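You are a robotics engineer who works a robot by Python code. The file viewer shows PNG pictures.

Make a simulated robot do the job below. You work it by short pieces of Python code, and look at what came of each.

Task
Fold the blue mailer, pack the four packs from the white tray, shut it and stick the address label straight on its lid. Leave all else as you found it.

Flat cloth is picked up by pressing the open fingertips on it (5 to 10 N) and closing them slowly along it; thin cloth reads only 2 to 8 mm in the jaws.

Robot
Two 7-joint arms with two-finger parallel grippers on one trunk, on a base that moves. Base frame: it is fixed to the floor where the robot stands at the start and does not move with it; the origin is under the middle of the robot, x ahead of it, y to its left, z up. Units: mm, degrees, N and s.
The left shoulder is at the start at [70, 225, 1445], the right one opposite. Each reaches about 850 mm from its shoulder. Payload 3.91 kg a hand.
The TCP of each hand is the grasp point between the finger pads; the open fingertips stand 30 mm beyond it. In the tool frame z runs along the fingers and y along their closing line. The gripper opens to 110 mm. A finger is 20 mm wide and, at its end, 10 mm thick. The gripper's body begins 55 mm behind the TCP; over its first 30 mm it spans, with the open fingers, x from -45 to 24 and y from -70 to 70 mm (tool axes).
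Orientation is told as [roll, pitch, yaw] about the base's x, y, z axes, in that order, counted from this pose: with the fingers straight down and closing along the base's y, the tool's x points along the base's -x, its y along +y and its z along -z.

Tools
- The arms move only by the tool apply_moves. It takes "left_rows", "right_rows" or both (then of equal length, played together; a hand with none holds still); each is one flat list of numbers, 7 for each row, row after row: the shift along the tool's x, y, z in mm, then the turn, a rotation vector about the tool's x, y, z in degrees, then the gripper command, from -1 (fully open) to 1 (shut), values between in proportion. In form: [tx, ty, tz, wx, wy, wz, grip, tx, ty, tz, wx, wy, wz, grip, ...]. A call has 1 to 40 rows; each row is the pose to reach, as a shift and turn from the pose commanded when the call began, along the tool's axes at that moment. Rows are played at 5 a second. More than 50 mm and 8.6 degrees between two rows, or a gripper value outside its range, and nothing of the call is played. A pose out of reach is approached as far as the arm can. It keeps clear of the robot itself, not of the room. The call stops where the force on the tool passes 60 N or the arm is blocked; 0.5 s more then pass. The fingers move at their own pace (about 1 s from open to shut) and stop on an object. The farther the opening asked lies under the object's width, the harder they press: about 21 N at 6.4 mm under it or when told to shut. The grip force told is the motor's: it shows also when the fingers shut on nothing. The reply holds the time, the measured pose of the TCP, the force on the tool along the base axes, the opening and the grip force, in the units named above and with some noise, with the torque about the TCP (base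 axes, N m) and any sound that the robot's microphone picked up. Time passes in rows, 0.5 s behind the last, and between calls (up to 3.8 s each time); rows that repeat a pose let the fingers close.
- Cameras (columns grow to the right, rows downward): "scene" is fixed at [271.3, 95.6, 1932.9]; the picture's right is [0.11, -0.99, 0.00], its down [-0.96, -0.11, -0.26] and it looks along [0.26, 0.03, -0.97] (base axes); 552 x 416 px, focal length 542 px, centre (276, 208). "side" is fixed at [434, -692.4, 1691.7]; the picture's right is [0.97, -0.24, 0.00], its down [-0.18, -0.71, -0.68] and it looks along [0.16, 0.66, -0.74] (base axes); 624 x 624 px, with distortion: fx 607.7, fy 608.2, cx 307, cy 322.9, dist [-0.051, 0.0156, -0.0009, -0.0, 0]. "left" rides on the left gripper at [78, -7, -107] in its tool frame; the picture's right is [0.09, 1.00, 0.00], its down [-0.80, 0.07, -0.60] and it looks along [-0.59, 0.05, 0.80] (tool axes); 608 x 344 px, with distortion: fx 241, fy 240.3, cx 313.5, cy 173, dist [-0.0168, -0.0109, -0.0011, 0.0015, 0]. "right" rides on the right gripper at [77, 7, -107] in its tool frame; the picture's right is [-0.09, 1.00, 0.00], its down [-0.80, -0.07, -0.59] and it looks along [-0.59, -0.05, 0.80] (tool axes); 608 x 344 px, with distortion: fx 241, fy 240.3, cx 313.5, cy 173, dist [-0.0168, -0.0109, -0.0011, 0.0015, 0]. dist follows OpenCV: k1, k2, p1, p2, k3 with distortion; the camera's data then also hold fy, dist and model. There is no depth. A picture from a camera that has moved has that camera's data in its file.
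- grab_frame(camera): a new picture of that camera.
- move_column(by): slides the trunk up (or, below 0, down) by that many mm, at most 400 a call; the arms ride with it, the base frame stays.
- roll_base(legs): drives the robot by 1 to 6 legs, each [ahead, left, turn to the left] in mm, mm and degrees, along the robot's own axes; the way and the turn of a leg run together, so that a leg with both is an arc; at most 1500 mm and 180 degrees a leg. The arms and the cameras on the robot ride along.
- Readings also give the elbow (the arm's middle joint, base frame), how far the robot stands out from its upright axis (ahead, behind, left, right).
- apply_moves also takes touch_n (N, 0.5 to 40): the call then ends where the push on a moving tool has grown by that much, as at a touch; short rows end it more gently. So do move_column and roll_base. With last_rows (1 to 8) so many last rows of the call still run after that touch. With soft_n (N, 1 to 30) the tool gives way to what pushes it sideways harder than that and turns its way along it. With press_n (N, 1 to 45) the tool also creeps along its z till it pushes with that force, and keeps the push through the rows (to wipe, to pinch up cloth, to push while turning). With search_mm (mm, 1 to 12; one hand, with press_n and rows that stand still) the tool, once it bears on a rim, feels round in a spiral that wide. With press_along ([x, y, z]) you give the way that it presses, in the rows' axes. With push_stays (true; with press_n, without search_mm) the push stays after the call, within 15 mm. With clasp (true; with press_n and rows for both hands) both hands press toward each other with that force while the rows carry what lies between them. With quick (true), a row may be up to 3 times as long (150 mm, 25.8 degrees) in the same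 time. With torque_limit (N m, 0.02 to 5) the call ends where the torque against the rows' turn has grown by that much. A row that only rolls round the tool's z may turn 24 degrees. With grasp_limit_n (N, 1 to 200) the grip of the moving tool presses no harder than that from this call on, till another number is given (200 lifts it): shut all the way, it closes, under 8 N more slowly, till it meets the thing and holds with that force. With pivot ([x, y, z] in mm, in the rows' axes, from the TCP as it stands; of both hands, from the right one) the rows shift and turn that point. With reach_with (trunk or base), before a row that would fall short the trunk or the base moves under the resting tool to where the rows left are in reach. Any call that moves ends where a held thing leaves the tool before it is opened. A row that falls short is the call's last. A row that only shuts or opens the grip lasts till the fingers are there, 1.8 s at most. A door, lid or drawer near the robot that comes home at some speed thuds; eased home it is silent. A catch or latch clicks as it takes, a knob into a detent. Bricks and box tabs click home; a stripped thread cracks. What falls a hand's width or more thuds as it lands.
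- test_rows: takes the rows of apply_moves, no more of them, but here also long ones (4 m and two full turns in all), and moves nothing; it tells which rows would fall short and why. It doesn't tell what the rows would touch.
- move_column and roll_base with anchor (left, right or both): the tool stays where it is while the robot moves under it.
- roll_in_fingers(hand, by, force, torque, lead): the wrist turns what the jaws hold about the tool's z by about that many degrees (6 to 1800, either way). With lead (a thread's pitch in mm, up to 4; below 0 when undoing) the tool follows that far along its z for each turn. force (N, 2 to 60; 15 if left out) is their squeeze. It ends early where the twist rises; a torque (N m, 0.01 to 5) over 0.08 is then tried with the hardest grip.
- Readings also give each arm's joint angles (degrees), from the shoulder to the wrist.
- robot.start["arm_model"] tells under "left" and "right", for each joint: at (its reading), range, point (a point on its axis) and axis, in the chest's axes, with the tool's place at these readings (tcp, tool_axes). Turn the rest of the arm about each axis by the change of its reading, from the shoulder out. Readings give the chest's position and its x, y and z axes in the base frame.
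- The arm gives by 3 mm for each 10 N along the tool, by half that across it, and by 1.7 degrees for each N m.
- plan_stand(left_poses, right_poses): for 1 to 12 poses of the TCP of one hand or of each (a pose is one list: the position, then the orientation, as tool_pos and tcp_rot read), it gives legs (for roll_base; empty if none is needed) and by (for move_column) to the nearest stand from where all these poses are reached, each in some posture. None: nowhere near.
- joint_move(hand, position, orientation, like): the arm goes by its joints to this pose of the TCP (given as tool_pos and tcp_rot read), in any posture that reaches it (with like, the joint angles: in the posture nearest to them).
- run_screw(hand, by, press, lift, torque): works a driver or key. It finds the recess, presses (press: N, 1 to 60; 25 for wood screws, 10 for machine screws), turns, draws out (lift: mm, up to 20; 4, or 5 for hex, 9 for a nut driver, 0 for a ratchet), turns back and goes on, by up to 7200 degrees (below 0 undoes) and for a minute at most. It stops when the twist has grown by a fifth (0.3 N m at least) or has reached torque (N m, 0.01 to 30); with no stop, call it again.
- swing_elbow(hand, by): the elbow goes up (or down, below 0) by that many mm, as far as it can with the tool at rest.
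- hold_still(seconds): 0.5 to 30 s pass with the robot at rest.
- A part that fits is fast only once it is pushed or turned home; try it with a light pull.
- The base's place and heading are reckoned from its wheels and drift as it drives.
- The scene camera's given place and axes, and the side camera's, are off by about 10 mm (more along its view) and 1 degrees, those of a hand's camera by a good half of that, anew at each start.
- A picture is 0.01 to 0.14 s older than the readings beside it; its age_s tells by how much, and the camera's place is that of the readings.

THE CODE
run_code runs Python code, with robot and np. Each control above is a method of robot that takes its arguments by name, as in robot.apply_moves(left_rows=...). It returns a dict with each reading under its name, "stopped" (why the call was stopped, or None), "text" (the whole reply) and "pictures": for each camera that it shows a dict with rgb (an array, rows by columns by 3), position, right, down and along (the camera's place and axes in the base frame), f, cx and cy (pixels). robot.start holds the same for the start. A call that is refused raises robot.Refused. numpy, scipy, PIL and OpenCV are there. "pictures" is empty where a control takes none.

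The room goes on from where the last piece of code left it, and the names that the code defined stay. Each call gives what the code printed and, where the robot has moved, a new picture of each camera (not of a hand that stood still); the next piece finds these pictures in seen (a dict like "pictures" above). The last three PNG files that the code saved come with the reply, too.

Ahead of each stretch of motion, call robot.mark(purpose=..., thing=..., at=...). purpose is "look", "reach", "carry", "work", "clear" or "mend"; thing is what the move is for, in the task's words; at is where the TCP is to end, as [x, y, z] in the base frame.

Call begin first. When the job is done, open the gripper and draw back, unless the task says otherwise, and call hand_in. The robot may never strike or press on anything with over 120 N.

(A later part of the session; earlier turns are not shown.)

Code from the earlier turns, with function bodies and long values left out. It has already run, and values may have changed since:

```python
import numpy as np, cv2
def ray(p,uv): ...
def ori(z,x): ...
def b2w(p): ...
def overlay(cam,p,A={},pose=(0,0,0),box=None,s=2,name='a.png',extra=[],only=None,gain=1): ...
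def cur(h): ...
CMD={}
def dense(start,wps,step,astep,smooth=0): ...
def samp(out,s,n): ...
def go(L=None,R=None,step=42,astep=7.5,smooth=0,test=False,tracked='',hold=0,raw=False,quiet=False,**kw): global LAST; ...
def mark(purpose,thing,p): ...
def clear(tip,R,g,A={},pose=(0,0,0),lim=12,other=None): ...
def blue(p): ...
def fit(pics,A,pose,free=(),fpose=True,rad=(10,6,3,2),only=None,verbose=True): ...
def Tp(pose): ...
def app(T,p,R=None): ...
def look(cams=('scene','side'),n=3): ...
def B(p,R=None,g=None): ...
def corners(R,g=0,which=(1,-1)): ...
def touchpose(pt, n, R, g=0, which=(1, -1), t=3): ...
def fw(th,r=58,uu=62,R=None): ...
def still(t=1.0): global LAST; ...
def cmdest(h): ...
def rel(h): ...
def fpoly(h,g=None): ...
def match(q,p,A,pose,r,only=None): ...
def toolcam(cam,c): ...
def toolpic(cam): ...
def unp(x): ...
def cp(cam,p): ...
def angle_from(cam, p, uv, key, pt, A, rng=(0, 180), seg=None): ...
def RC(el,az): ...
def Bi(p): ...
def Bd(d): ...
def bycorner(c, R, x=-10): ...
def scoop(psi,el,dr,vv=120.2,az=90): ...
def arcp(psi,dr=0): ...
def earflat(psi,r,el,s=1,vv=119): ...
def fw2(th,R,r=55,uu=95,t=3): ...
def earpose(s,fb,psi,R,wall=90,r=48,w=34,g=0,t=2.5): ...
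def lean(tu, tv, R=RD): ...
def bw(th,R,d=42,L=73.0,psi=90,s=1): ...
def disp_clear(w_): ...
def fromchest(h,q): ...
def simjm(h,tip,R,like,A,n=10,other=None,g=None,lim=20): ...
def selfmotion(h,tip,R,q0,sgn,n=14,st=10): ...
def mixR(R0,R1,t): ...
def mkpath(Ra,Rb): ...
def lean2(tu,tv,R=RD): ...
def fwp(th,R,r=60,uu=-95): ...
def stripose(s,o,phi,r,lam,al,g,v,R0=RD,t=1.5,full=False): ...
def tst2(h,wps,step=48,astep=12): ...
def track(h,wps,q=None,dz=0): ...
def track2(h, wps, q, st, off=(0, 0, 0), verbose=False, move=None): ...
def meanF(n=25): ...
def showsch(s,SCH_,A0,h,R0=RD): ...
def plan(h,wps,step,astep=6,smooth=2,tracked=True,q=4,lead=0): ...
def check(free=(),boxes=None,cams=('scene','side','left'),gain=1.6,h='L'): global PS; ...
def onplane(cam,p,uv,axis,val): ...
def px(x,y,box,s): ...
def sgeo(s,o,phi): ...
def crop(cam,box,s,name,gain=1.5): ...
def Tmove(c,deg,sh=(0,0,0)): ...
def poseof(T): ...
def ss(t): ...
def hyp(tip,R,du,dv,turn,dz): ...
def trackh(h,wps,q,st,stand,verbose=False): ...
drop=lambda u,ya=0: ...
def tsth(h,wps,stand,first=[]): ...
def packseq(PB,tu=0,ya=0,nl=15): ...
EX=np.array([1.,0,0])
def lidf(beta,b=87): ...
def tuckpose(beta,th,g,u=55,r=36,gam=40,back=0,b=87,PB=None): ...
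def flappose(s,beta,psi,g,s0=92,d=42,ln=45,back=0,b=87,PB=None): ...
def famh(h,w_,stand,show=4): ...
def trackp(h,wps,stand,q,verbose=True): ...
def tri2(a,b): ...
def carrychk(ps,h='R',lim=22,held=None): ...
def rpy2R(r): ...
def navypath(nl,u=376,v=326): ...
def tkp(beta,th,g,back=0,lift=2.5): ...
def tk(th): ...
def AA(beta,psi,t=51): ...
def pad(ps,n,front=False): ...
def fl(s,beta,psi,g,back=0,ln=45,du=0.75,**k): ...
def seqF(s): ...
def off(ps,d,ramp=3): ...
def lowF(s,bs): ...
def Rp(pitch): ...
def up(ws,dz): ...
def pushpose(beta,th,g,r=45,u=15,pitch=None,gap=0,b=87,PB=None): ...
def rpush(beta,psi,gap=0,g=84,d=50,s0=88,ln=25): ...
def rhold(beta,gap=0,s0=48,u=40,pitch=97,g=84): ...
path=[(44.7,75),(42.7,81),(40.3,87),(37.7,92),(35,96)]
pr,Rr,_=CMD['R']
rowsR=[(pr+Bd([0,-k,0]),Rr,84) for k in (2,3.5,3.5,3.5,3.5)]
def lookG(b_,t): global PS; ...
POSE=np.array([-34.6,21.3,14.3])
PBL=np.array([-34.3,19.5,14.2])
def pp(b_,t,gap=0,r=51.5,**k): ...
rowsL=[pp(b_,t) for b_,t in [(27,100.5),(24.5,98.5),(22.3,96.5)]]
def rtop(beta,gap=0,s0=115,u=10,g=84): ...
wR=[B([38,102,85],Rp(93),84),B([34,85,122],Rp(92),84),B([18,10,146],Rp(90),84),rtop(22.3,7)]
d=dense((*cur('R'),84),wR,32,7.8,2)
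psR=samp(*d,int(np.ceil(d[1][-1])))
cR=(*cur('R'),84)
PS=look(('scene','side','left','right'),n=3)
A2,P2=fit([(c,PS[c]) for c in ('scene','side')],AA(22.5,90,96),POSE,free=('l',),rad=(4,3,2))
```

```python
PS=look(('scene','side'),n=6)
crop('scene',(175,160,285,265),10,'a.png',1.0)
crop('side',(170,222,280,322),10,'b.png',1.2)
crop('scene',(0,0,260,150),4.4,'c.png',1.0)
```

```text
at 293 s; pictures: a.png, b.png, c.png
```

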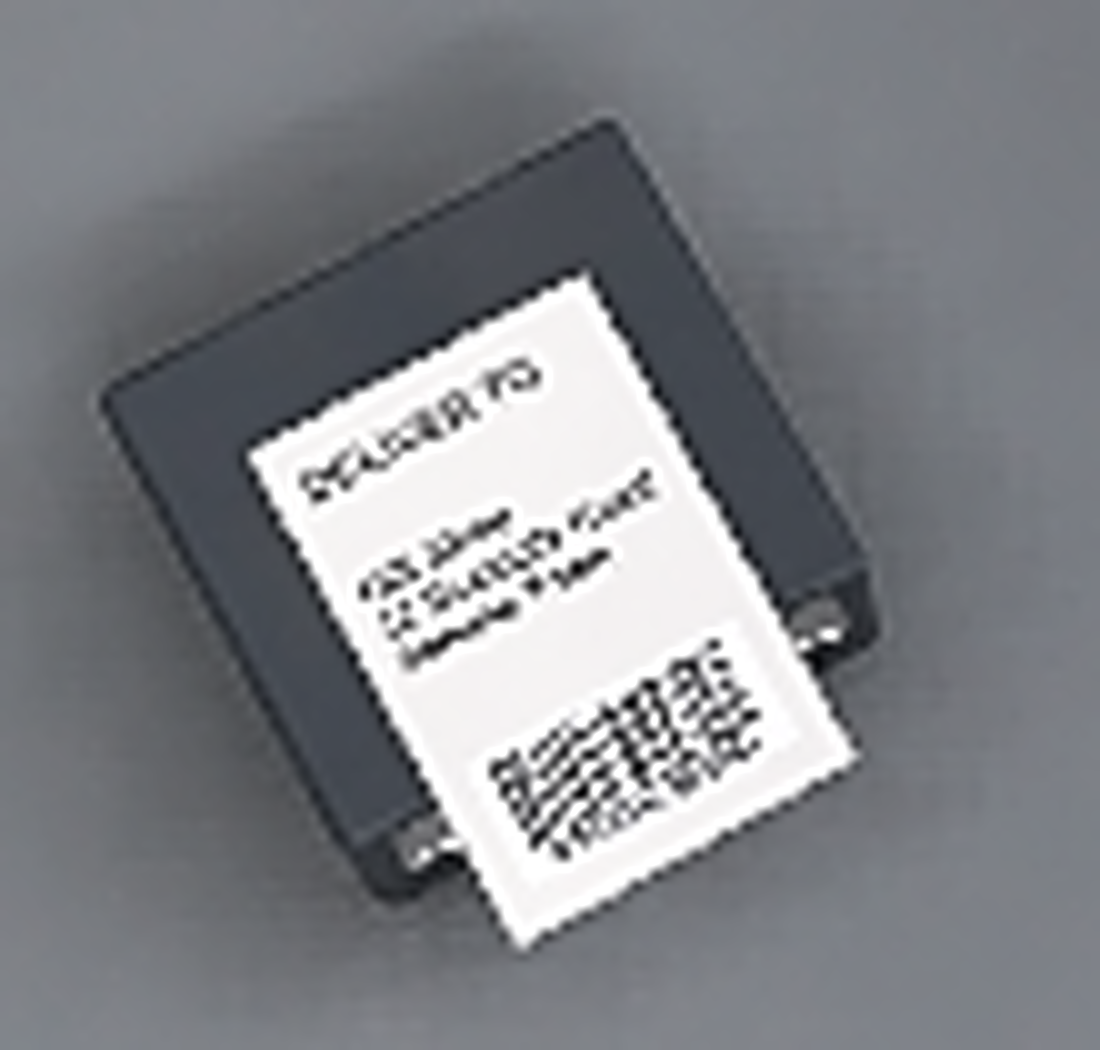

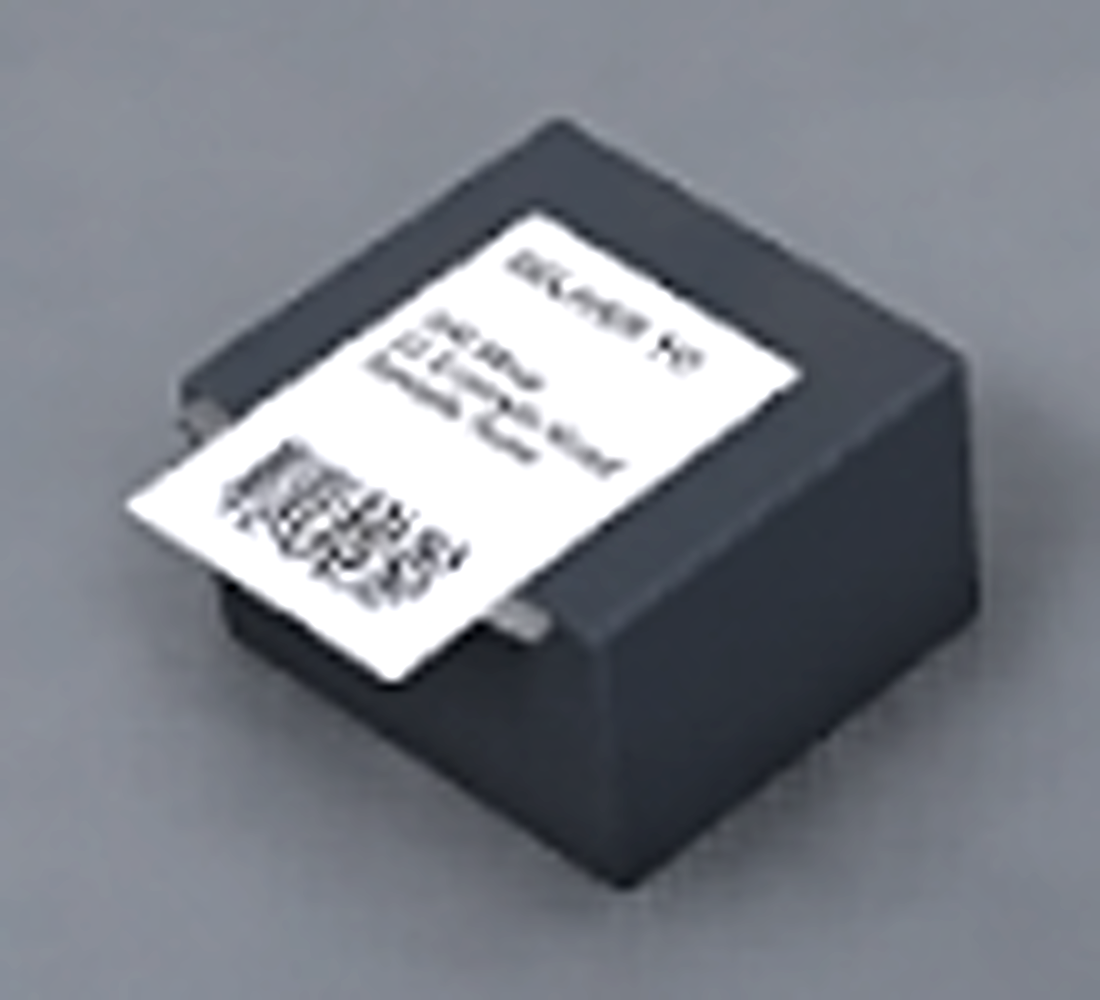

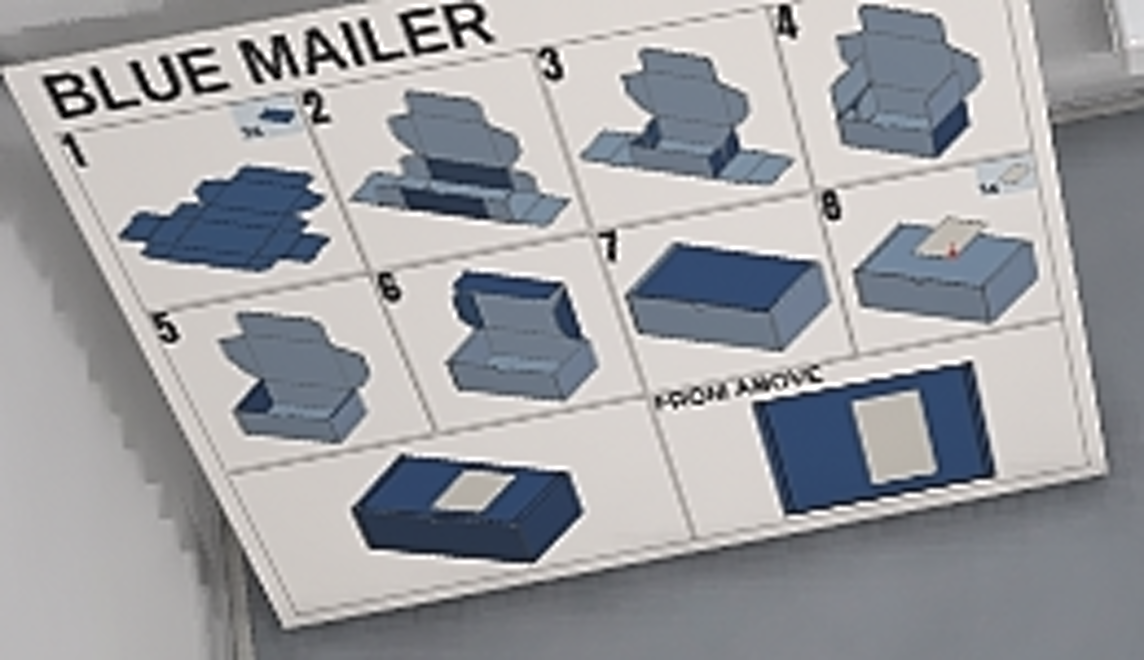

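```python
crop('scene',(162,74,236,124),15,'a.png',1.0)
crop('side',(300,190,360,258),15,'b.png',1.0)
def cpx(box,s,xy): return (box[0]+(xy[0]+0.5)/s-0.5, box[1]+(xy[1]+0.5)/s-0.5)
def tri2(rs):
    M=np.zeros((3,3)); b=np.zeros(3)
    for o,d in rs: P_=np.eye(3)-np.outer(d,d); M+=P_; b+=P_@o
    X=np.linalg.solve(M,b); return b2w(X),[round(float(np.linalg.norm((np.eye(3)-np.outer(d,d))@(X-o))),1) for o,d in rs]
pts={'TL':((245,453),(537,207)),'TR':((586,270),(806,372)),'BR':((860,760),(395,688)),'BL':((521,952),(120,505)),
     'dTL':((94,398),(558,112)),'dTR':((612,110),(968,356)),'dBR':((868,560),(598,640)),'dBL':((343,850),(176,386))}
LBL={}
for k,(a,b_) in pts.items():
    X,e=tri2([ray(cp('scene',PS['scene']),cpx((175,160),10,a)),ray(cp('side',PS['side']),cpx((170,222),10,b_))]); LBL[k]=X; print(k,np.round(X,1),e)
print(np.linalg.norm(LBL['TL']-LBL['TR']),np.linalg.norm(LBL['BL']-LBL['BR']),np.linalg.norm(LBL['TL']-LBL['BL']),np.linalg.norm(LBL['TR']-LBL['BR']))
ax=(LBL['TL']+LBL['TR']-LBL['BL']-LBL['BR'])/2; print(np.degrees(np.arctan2(-ax[0],ax[1])))
ax/=np.linalg.norm(ax); print('overhang',((LBL['dBR']+LBL['dBL'])/2-(LBL['BR']+LBL['BL'])/2)@ax)
```

```text
TL [-490.7   45.5   74.7] [0.7, 0.7]
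TR [-417.2   70.4   73.9] [0.3, 0.3]
BR [-380.2  -38.3   71.4] [0.4, 0.4]
BL [-452.4  -64.4   74.3] [0.4, 0.4]
dTL [-519.2   63.4   72. ] [1.1, 1.1]
dTR [-406.6  102.7   71.8] [0.5, 0.5]
dBR [-371.6    1.2   71.6] [0.2, 0.2]
dBL [-484.3  -38.1   69.6] [0.6, 0.6]
77.611347925357 76.78327685356795 116.29613636117939 114.8806203954086
18.999762108477174
overhang 34.832069823763376
at 293 s; pictures: a.png, b.png
```

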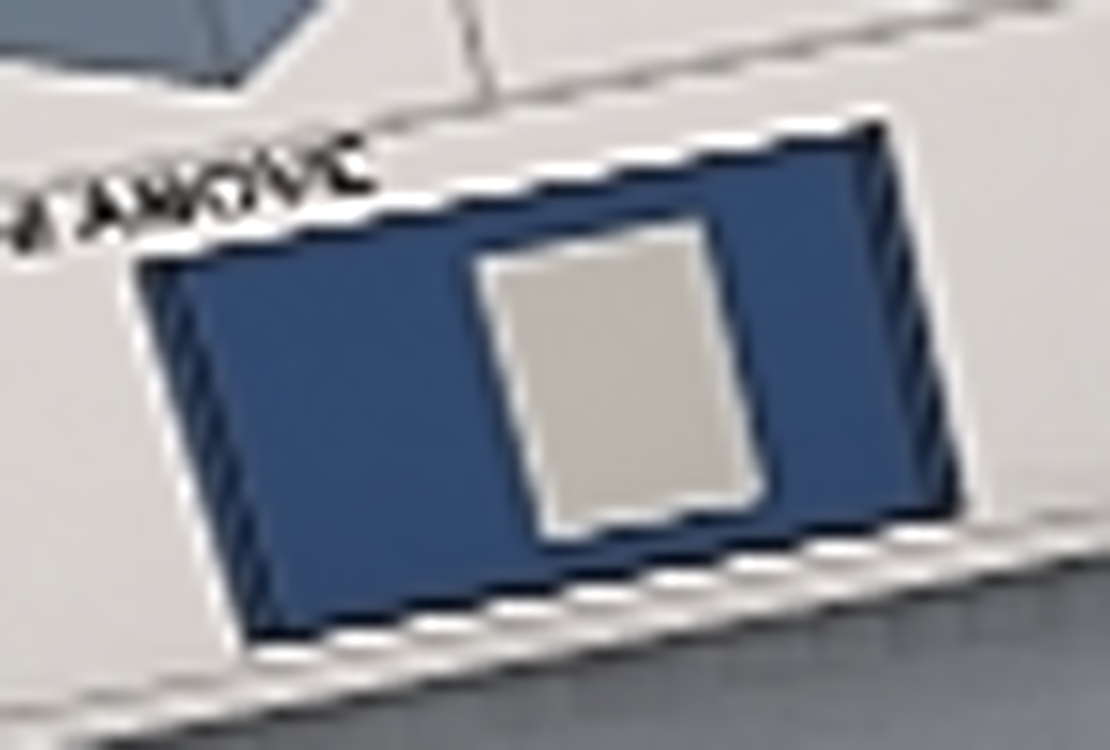

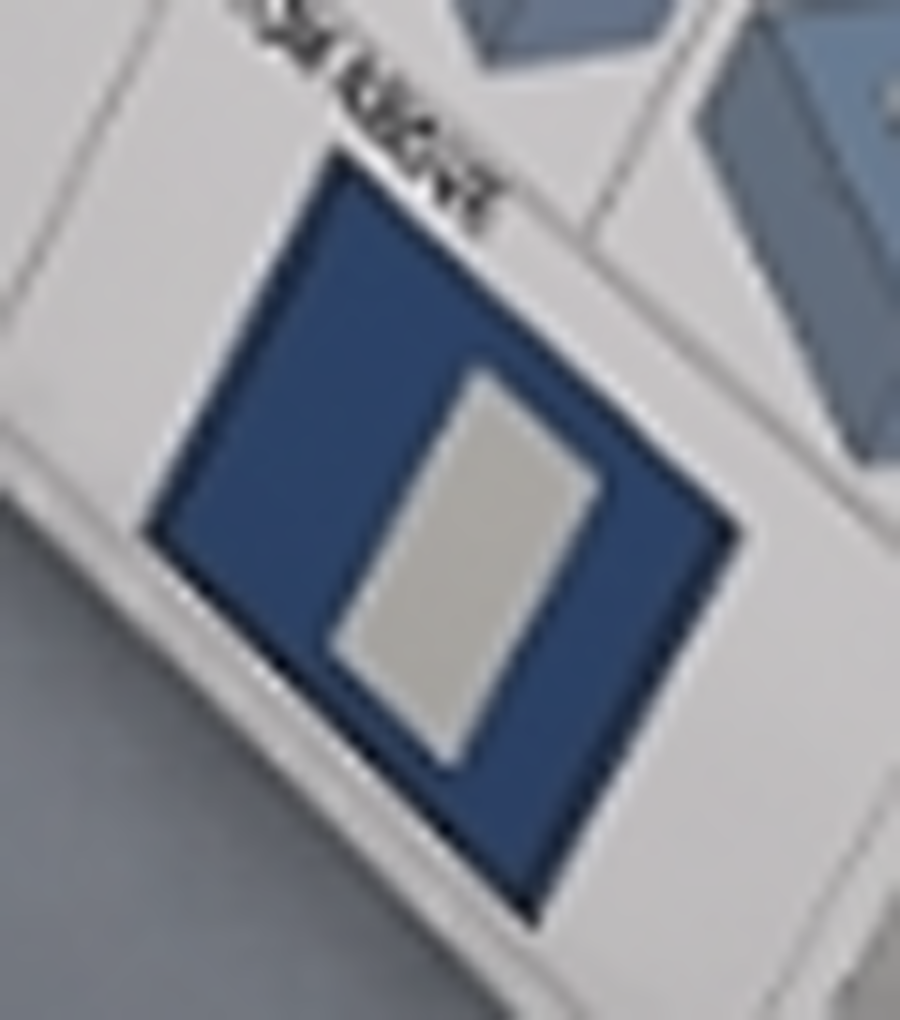

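```python
dst=np.float32([[-122,80],[122,80],[122,-80],[-122,-80]])
for src,lab in (([[131,262],[887,113],[967,515],[245,650]],[[470,258],[703,216],[770,497],[545,545]]),([[338,140],[748,535],[533,935],[138,530]],[[480,362],[603,484],[452,775],[326,645]])):
    Hm=cv2.getPerspectiveTransform(np.float32(src),dst); q=cv2.perspectiveTransform(np.float32([lab]),Hm)[0]; print(np.round(q,1),q.mean(0))
```

```text
[[-16.4  56.7]
 [ 58.9  55.4]
 [ 60.2 -58. ]
 [-15.6 -60.2]] [21.79 -1.53]
[[-17.4  57.3]
 [ 56.3  56.7]
 [ 57.6 -59.6]
 [-19.8 -59.2]] [19.18 -1.2 ]
at 293 s; pictures: none, as the robot has not moved
```

```python
POSE=np.array([-35.2,21.8,14.4])
wR=[B([38,102,85],Rp(93),84),B([34,85,122],Rp(92),84),B([18,10,148],Rp(90),84),rtop(22.8,7)]
d=dense((*cur('R'),84),wR,32,7.8,2); psR=samp(*d,int(np.ceil(d[1][-1])))
n0=len(psR)
psR+=[rtop(22.8,1),rtop(21.8),rtop(20),rtop(16.5),rtop(12),rtop(8),rtop(4.5)]
pl,Rl=cur('L')
psL=[(pl,Rl,20)]*(n0+1)+[(pl-k*Rl[:,2],Rl,20) for k in (6,20,34,42,45,45)]
print(len(psL),len(psR))
go(L=psL,R=psR,raw=True,test=True)
mark('work','mailer lid',rtop(-1.5)[0])
go(L=psL,R=psR,raw=True)
PS=look(('scene','side','left','right'),n=3)
A2,P2=fit([(c,PS[c]) for c in ('scene','side')],AA(4.5,90,88),POSE,free=('l',),rad=(4,3,2))
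overlay('left',PS['left'],A2,P2,box=(60,0,608,230),s=2.1,name='b.png',gain=2,extra=fpoly('L'))
crop('scene',(340,110,520,255),6.4,'c.png',1.7)
```

```text
13 13
rows 13 every row is in reach
L tip [ 10.  -86.1 102.5] z [-0.24  0.94 -0.24] x [ 0.06 -0.23 -0.97] F [ 0.4  0.9 -0.2] M [ 0.02  0.04 -0.02] open 20.3 gf 0.1 q [-12   1 -69  66  69   8  24]
R tip [-18.5  -1.9  89.3] z [ 0.  0. -1.] x [ 0.25 -0.97  0.  ] F [-0.2  1.6  2.5] M [ 0.03 -0.03  0.  ] open 84.4 gf 0.0 q [ 54  11 -84  66 -72 -31 139]
t 295.9 stopped: None ["left joints allow a turn about the tool's z of: [200.0, -110.0]", "right joints allow a turn about the tool's z of: [170.0, -350.0]"]
pose [-38.37  24.59  14.68] {'l': 85.9} n [515, 152] med 0.57
at 296 s; pictures: scene, right, left, side, b.png, c.png
```

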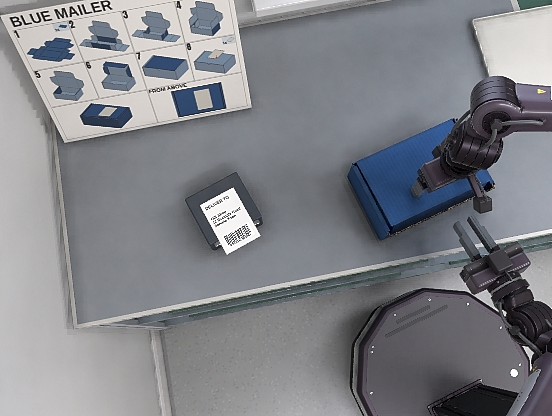

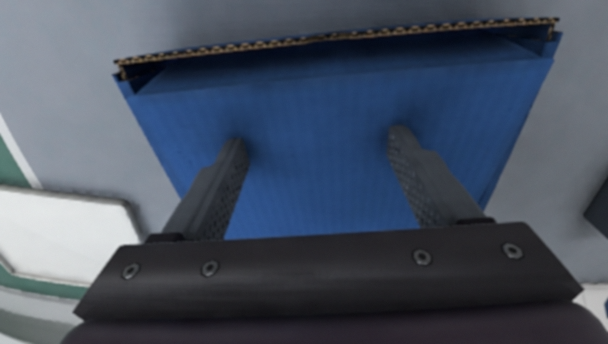

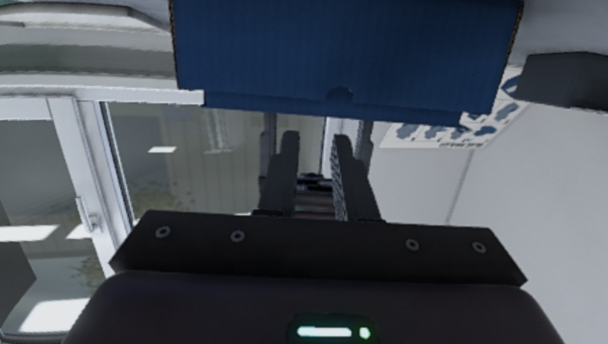

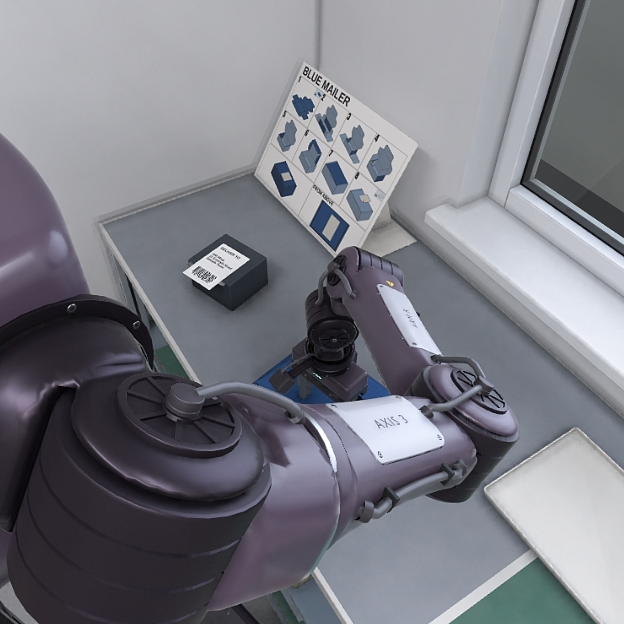

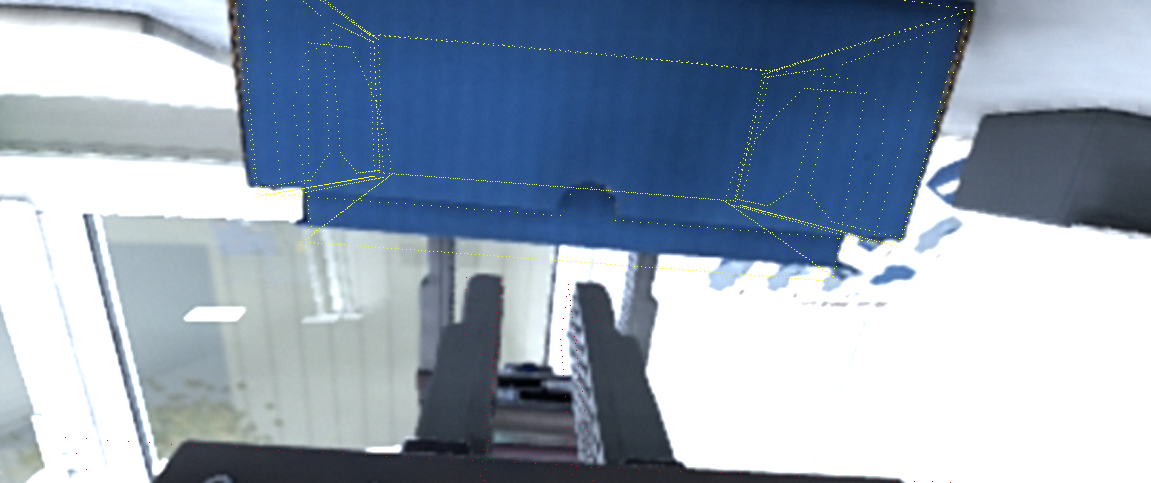

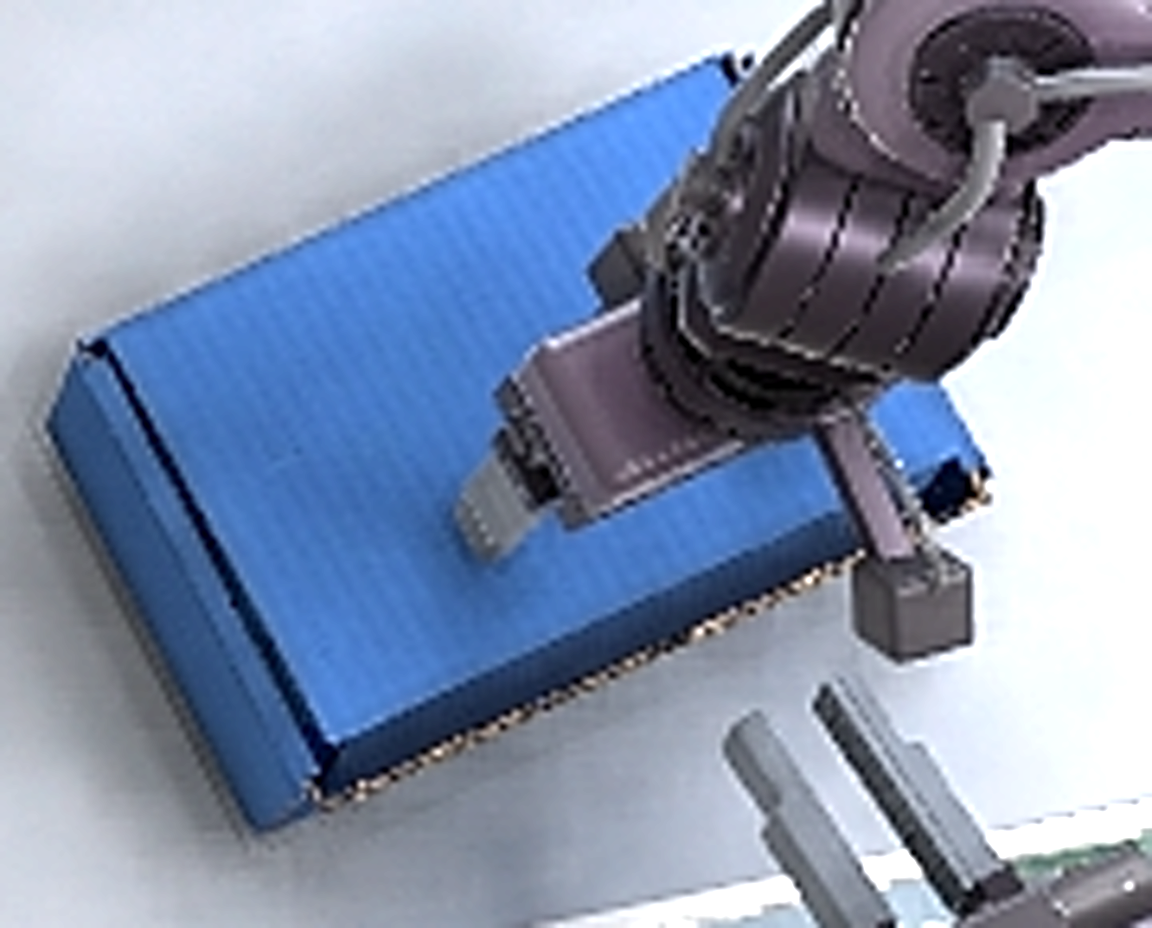

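```python
pr,Rr=cur('R')
rows=[(pr+np.array([0,0,-k]),Rr,84) for k in (4,8,11,13,15,17,19,21)]
go(R=rows,raw=True,touch_n=6)
print(np.round(Bi(cur('R')[0]),1))
PS=look(('scene','side','left','right'),n=3)
crop('left',(130,0,580,200),2.6,'b.png',2.0)
crop('right',(80,0,600,200),2.3,'c.png',1.5)
```

```text
L tip [ 10.  -85.6 102.5] z [-0.24  0.94 -0.24] x [ 0.06 -0.23 -0.97] F [ 0.1 -0.   0.6] M [-0.01 -0.01 -0.01] open 20.3 gf 0.1 q [-12   1 -69  66  69   8  24]
R tip [-17.7  -1.9  75.3] z [ 0.  0. -1.] x [ 0.25 -0.97  0.  ] F [0.4 0.6 0.2] M [-0.01 -0.02  0.  ] open 84.4 gf 0.1 q [ 53  10 -85  64 -70 -31 136]
t 297.6 stopped: stopped in row 6 (right hand): the force on the tool changed by as much as was asked; the commanded pose now lies on the row's line, as far along as the tool got ["right joints allow a turn about the tool's z of: [160.0, -350.0]", "stopped in row 6 (right hand): the force on the tool changed by as much as was asked; the commanded pose now lies on the row's line, as far along as the tool got"]
[ 11.  -27.3  75.3]
at 298 s; pictures: scene, right, side, b.png, c.png
```

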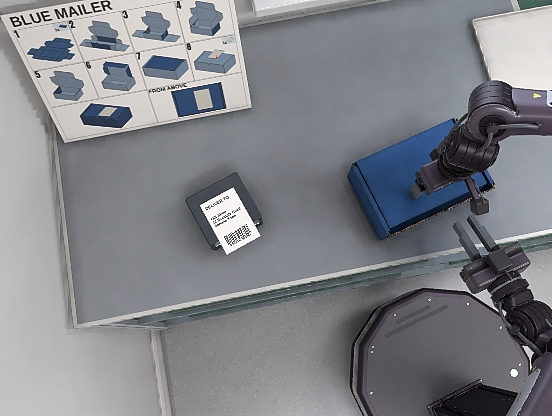

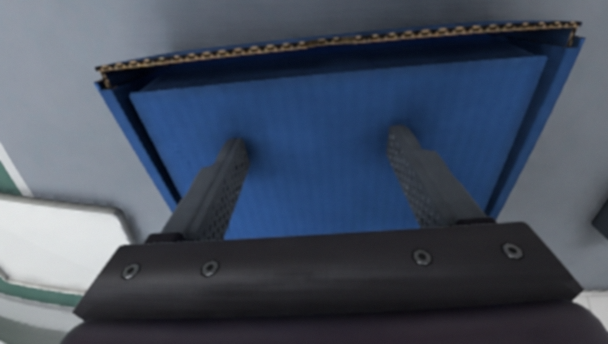

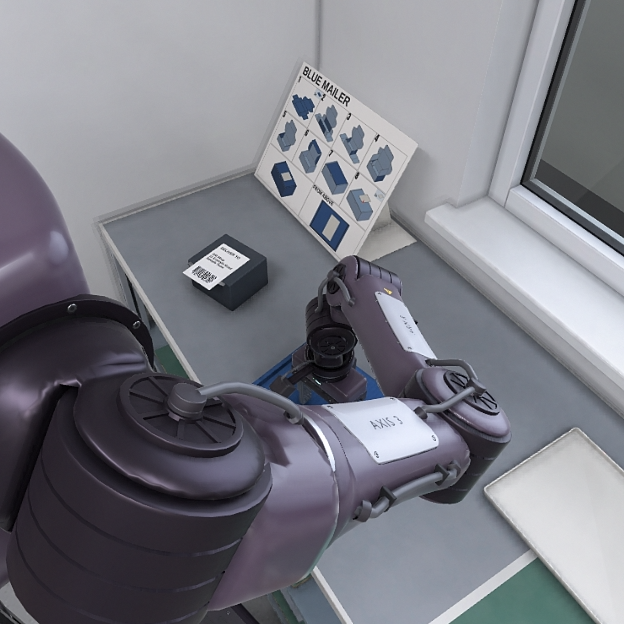

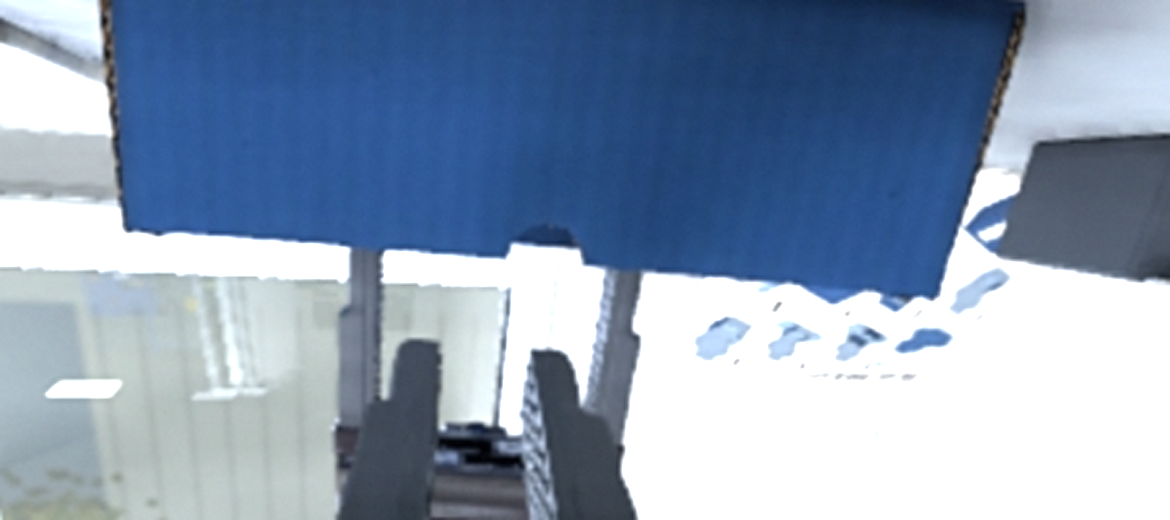

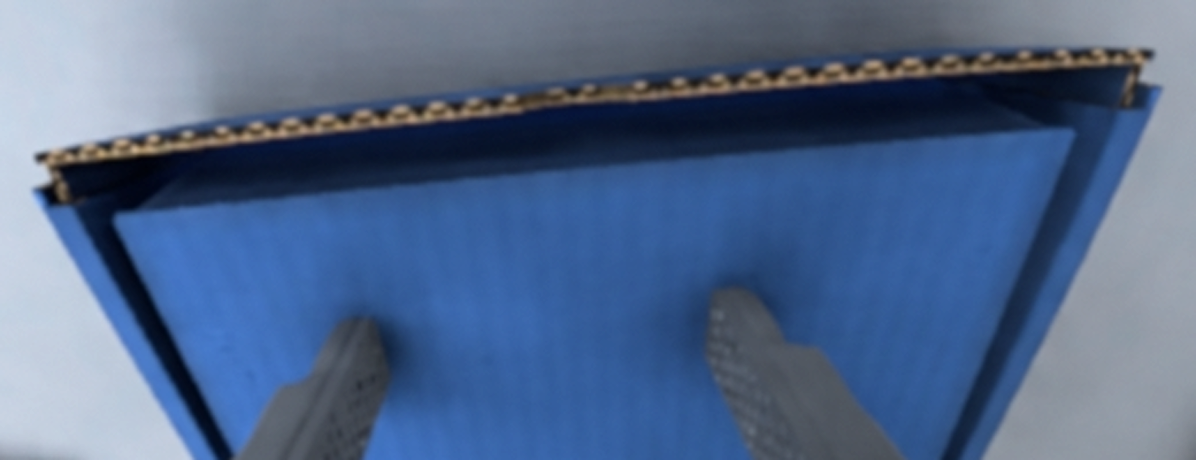

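```python
POSE=np.array([-36.5,23.0,14.5])
def Rlab(az,pitch,sx):
    a,p=np.radians(az),np.radians(pitch); z=np.array([-np.sin(a)*np.cos(p),np.cos(a)*np.cos(p),-np.sin(p)]); return ori(z,sx*np.array([np.cos(a),np.sin(a),0]))
E0=(LBL['BR']+LBL['BL'])/2; E0[2]=73.3; AZ=19.0; al=np.array([-np.sin(np.radians(AZ)),np.cos(np.radians(AZ)),0])
A=AA(-1,90,85)
for sx in (1,-1):
    Rg=Rlab(AZ,3,sx); g0=E0+20*al; cL=cur('L')
    wps=[(np.array([-130,-135,108.]),mixR(cL[1],Rg,0.35),26),(np.array([-330,-125,90.]),mixR(cL[1],Rg,0.85),26),(g0-48*Rg[:,2],Rg,26),(g0,Rg,26),(g0-25*al+[0,0,35],Rg,0),
         (B([-150,-45,120]),Rlab(POSE[2],5,sx),0),(B([20,-36,105]),Rlab(POSE[2],7,sx),0),(B([20,-36,89]),Rlab(POSE[2],7,sx),0),(B([20,-110,100]),Rlab(POSE[2],7,sx),10)]
    print(sx,tst2('L',wps)); track('L',wps)
    print([clear(*w_,A,POSE,lim=25) for w_ in wps])
```

```text
1 left hand would fall short: row 8 (row 8: the arm would meet the robot's body; short by 8.0 mm and 0.0 degrees; another posture of the arm reaches the last pose; with reach_with the robot looks for a place from which the rows are in reach)
[-130. -130.  108.] [-19  22 -60  80  65  15  63] 0.0 0.0 178
[-321.  -70.   90.] [-19  28 -38  68  53  27 124] 0.0 0.0 150
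[-384.   -5.   76.] [ -8  25 -30  53  44  33 140] 0.0 0.0 137
[-388.   43.   73.] [  0  22 -30  44  40  34 140] 0.0 0.0 136
[-386.   18.  108.] [ -9  30 -31  62  42  25 139] 0.0 0.0 145
[-150.  -45.  120.] [-16  17 -46  78  52  19 117] 0.0 0.0 159
[ 20. -36. 105.] [ -8  -9 -50  54  55  24 109] 0.0 0.0 159
[ 20. -36.  89.] [ -7 -12 -48  47  55  27 112] 0.0 0.0 155
[  20. -110.  100.] [-17  -8 -53  57  60  29 111] 0.0 0.0 155
[{}, {}, {'body-table': 20.0}, {'body-table': 9.8}, {}, {}, {'fp-f': 17.1, 'fp-l': 17.3, 'fp-t': 18.3}, {'fp-f': 1.7, 'fp-l': 1.3, 'fp-t': 2.7, 'fm-f': 17.2, 'fm-l': 14.1, 'fm-t': 18.5}, {}]
-1 left hand would fall short: row 8 (row 8: the arm would meet the robot's body; short by 8.0 mm and 0.0 degrees; another posture of the arm reaches the last pose; with reach_with the robot looks for a place from which the rows are in reach)
[-130. -130.  108.] [-13  22 -72  78  75   4   2] 0.0 0.0 169
[-321.  -70.   90.] [ -5  36 -70  62  74   5 -14] 0.0 0.0 170
[-384.   -5.   76.] [  5  30 -67  40  68  12 -14] 0.0 0.0 175
[-388.   43.   73.] [ 11  24 -65  28  63  16 -12] 0.0 0.0 178
[-386.   18.  108.] [  7  38 -71  53  66   5 -18] 0.0 0.0 170
[-150.  -45.  120.] [  3  25 -80  71  75  -2 -46] 0.0 0.0 167
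[ 20. -36. 105.] [  4  -6 -79  44  74   0 -51] 0.0 0.0 169
[ 20. -36.  89.] [  5 -10 -77  35  74   3 -46] 0.0 0.0 171
[  20. -110.  100.] [ -3  -5 -82  46  81   3 -51] 0.0 0.0 171
[{}, {}, {'body-table': 20.0}, {'body-table': 9.8}, {}, {}, {'fm-f': 17.1, 'fm-l': 17.3, 'fm-t': 18.3}, {'fp-f': 17.2, 'fp-l': 14.1, 'fp-t': 18.5, 'fm-f': 1.7, 'fm-l': 1.3, 'fm-t': 2.7}, {}]
at 298 s; pictures: scene, side
```

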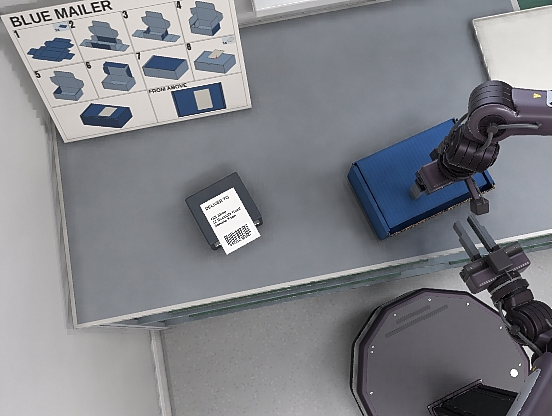

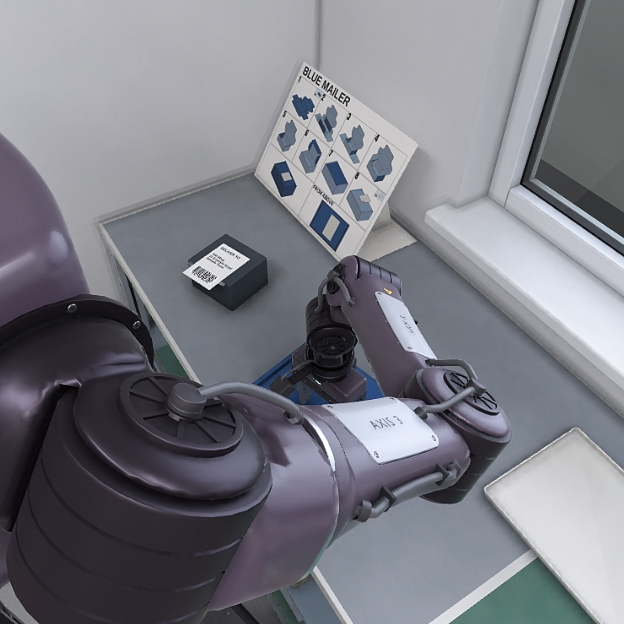

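```python
def labframe(o,az,pitch):   # origin: middle of the label's near edge; columns: right, along, up
    a,p=np.radians(az),np.radians(pitch); y=np.array([-np.sin(a)*np.cos(p),np.cos(a)*np.cos(p),-np.sin(p)]); x=np.array([np.cos(a),np.sin(a),0]); T=np.eye(4); T[:3,:3]=np.c_[x,y,np.cross(x,y)]; T[:3,3]=o; return T
def hand_on(T,g,yo=-15,sx=1,dep=18.5,back=0,dz=0):
    R=Rlab(yo,0,sx); return (*app(T,np.array([0,dep,dz])-back*R[:,2],R),g)
for yo in (-10,-15,-20):
  for sx in (1,-1):
    Tg=labframe(E0+[0,0,0.9],AZ,3); Rg=hand_on(Tg,0,yo,sx)[1]; cL=cur('L')
    wps=[(np.array([-130,-135,108.]),mixR(cL[1],Rg,0.35),26),(np.array([-330,-125,90.]),mixR(cL[1],Rg,0.85),26),hand_on(Tg,26,yo,sx,back=48),hand_on(Tg,26,yo,sx),hand_on(labframe(E0-25*al+[0,0,35],AZ,3),0,yo,sx),
         hand_on(labframe(B([-150,-65,120]),POSE[2],5),0,yo,sx),hand_on(labframe(B([20,-56,107]),POSE[2],7),0,yo,sx),hand_on(labframe(B([20,-56,90]),POSE[2],7),0,yo,sx),hand_on(labframe(B([20,-56,90]),POSE[2],7),10,yo,sx,back=60)]
    print(yo,sx,tst2('L',wps))
    if yo==-15: track('L',wps); print([clear(*w_,A,POSE,lim=25) for w_ in wps])
```

```text
-10 1 every row is in reach
-10 -1 every row is in reach
-15 1 every row is in reach
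[-130. -130.  108.] [-19  28 -61  85  60  12  62] 0.0 0.0 178
[-321.  -70.   90.] [-18  37 -40  68  46  33 128] 0.0 0.0 142
[-397.   -6.   76.] [ -5  31 -32  45  35  47 145] 0.0 0.0 119
[-388.   42.   73.] [  4  27 -33  37  31  48 143] 0.0 0.0 119
[-386.   17.  107.] [ -6  36 -35  56  35  38 145] 0.0 0.0 129
[-150.  -47.  118.] [-14  29 -49  80  42  23 123] 0.0 0.0 154
[ 20. -38. 105.] [ -8   5 -56  66  43  20 111] 0.0 0.0 161
[ 20. -38.  88.] [ -7   3 -55  60  43  23 113] 0.0 0.0 158
[  4. -95.  95.] [-14   8 -57  68  47  24 112] 0.0 0.0 157
[{}, {}, {}, {'body-table': 9.3}, {}, {}, {'fp-f': 16.6, 'fp-l': 16.7, 'fp-t': 17.9}, {'fp-f': 0.1, 'fp-l': 0.0, 'fp-t': 1.0, 'fm-f': 15.7, 'fm-l': 12.6, 'fm-t': 17.0}, {'fp-f': 13.5, 'fm-f': 24.7}]
-15 -1 every row is in reach
[-130. -130.  108.] [-12  24 -73  76  74   8   6] 0.0 0.0 172
[-321.  -70.   90.] [ -2  39 -73  57  72  17  -6] 0.0 0.0 179
[-397.   -6.   76.] [  8  27 -63  22  67  36  -2] 0.0 0.0 188
[-388.   42.   73.] [ 14  21 -53  14  56  46 -10] 0.0 0.0 189
[-386.   17.  107.] [ 14  40 -87  40  71  13  -1] 0.0 0.0 176
[-150.  -47.  118.] [ 13  34 -98  72  73   0 -34] 0.0 0.0 167
[ 20. -38. 105.] [ 13   9 -95  57  69  -6 -43] 0.0 0.0 164
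[ 20. -38.  88.] [ 12   6 -94  49  69  -3 -40] 0.0 0.0 165
[  4. -95.  95.] [  7  11 -98  58  75  -3 -44] 0.0 0.0 166
[{}, {}, {}, {'body-table': 9.3}, {}, {}, {'fm-f': 16.6, 'fm-l': 16.7, 'fm-t': 17.9}, {'fp-f': 15.7, 'fp-l': 12.6, 'fp-t': 17.0, 'fm-f': 0.1, 'fm-l': 0.0, 'fm-t': 1.0}, {'fp-f': 24.7, 'fm-f': 13.5}]
-20 1 every row is in reach
-20 -1 every row is in reach
at 298 s; pictures: scene, side
```

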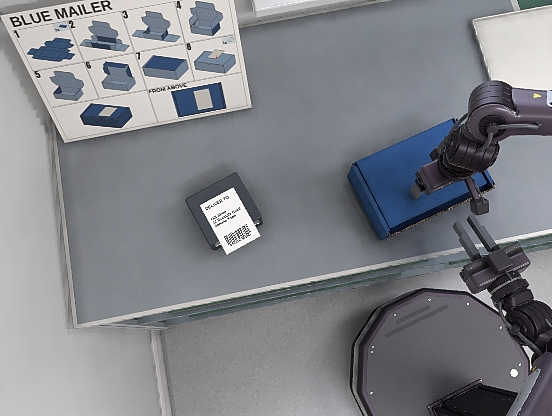

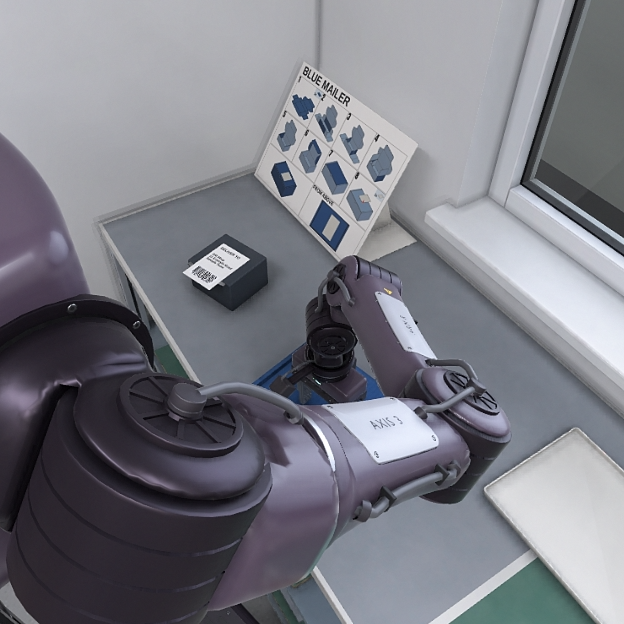

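```python
YO,SX=-10,1
Tg=labframe(E0+[0,0,0.9],AZ,3); Rg=hand_on(Tg,0,YO,SX)[1]; cL=cur('L')
pre=hand_on(Tg,28,YO,SX,back=46)
wL=[(np.array([-130,-135,110.]),mixR(cL[1],Rg,0.36),28),(np.array([-335,-120,90.]),mixR(cL[1],Rg,0.85),28),pre]
d=dense((*cL,20),wL,44,8,2); psL=[(p,R,28) for p,R,g in samp(*d,int(np.ceil(d[1][-1])))]
wR=[B([11,-25,100],Rp(90),32),B([20,58,135],Rp(90),32)]
d=dense((*cur('R'),84),wR,22,8,2); psR=samp(*d,int(np.ceil(d[1][-1]))); psR=pad([(p,R,84 if i<1 else 32) for i,(p,R,g) in enumerate(psR)],len(psL))
print([(clear(*a,A,POSE,lim=18),disp_clear(a)) for a in psL])
go(L=psL,R=psR,raw=True,test=True)
mark('reach','address label',hand_on(Tg,28,YO,SX)[0])
go(L=psL,R=psR,raw=True)
PS=look(('scene','side','left','right'),n=4)
def labpoly(T,w=76.2,l=114.3): return np.array([app(T,np.array(p,float)) for p in ([-w/2,0,0],[w/2,0,0],[w/2,l,0],[-w/2,l,0])])
T0=labframe(E0,AZ,0)
overlay('left',PS['left'],A,POSE,box=(180,20,460,240),s=4,name='a.png',gain=1.2,extra=fpoly('L')+[labpoly(T0)])
overlay('side',PS['side'],A,POSE,box=(120,215,300,375),s=6,name='b.png',gain=1.2,extra=fpoly('L')+[labpoly(T0)])
A2,P2=fit([(c,PS[c]) for c in ('scene','side')],A,POSE,free=(),rad=(4,3,2))
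overlay('scene',PS['scene'],A2,P2,box=(335,105,525,255),s=6,name='c.png',gain=1.5)
```

```text
[({}, 340), ({}, 310), ({}, 281), ({}, 254), ({}, 222), ({}, 190), ({}, 159), ({}, 131), ({}, 107), ({}, 87), ({}, 57), ({}, 29)]
rows 12 every row is in reach
L tip [-415.8  -80.    76.6] z [-0.16  0.99 -0.05] x [0.99 0.16 0.01] F [-0.1 -0.2  0.3] M [0.02 0.   0.04] open 28.2 gf 0.2 q [ -8  29 -29  50  36  42 142]
R tip [-32.9  86.2 136.1] z [ 0. -0. -1.] x [ 0.25 -0.97  0.  ] F [ 0.2 -0.6  0.1] M [ 0.01 -0.    0.03] open 32.3 gf 0.1 q [ 62   4 -80  48 -76 -25 128]
t 301.2 stopped: None ["left joints allow a turn about the tool's z of: [360.0, -150.0]", "right joints allow a turn about the tool's z of: [130.0, -340.0]"]
pose [-37.64  25.24  14.81] {} n [537, 251] med 0.85
at 301 s; pictures: scene, right, left, side, a.png, b.png, c.png
```

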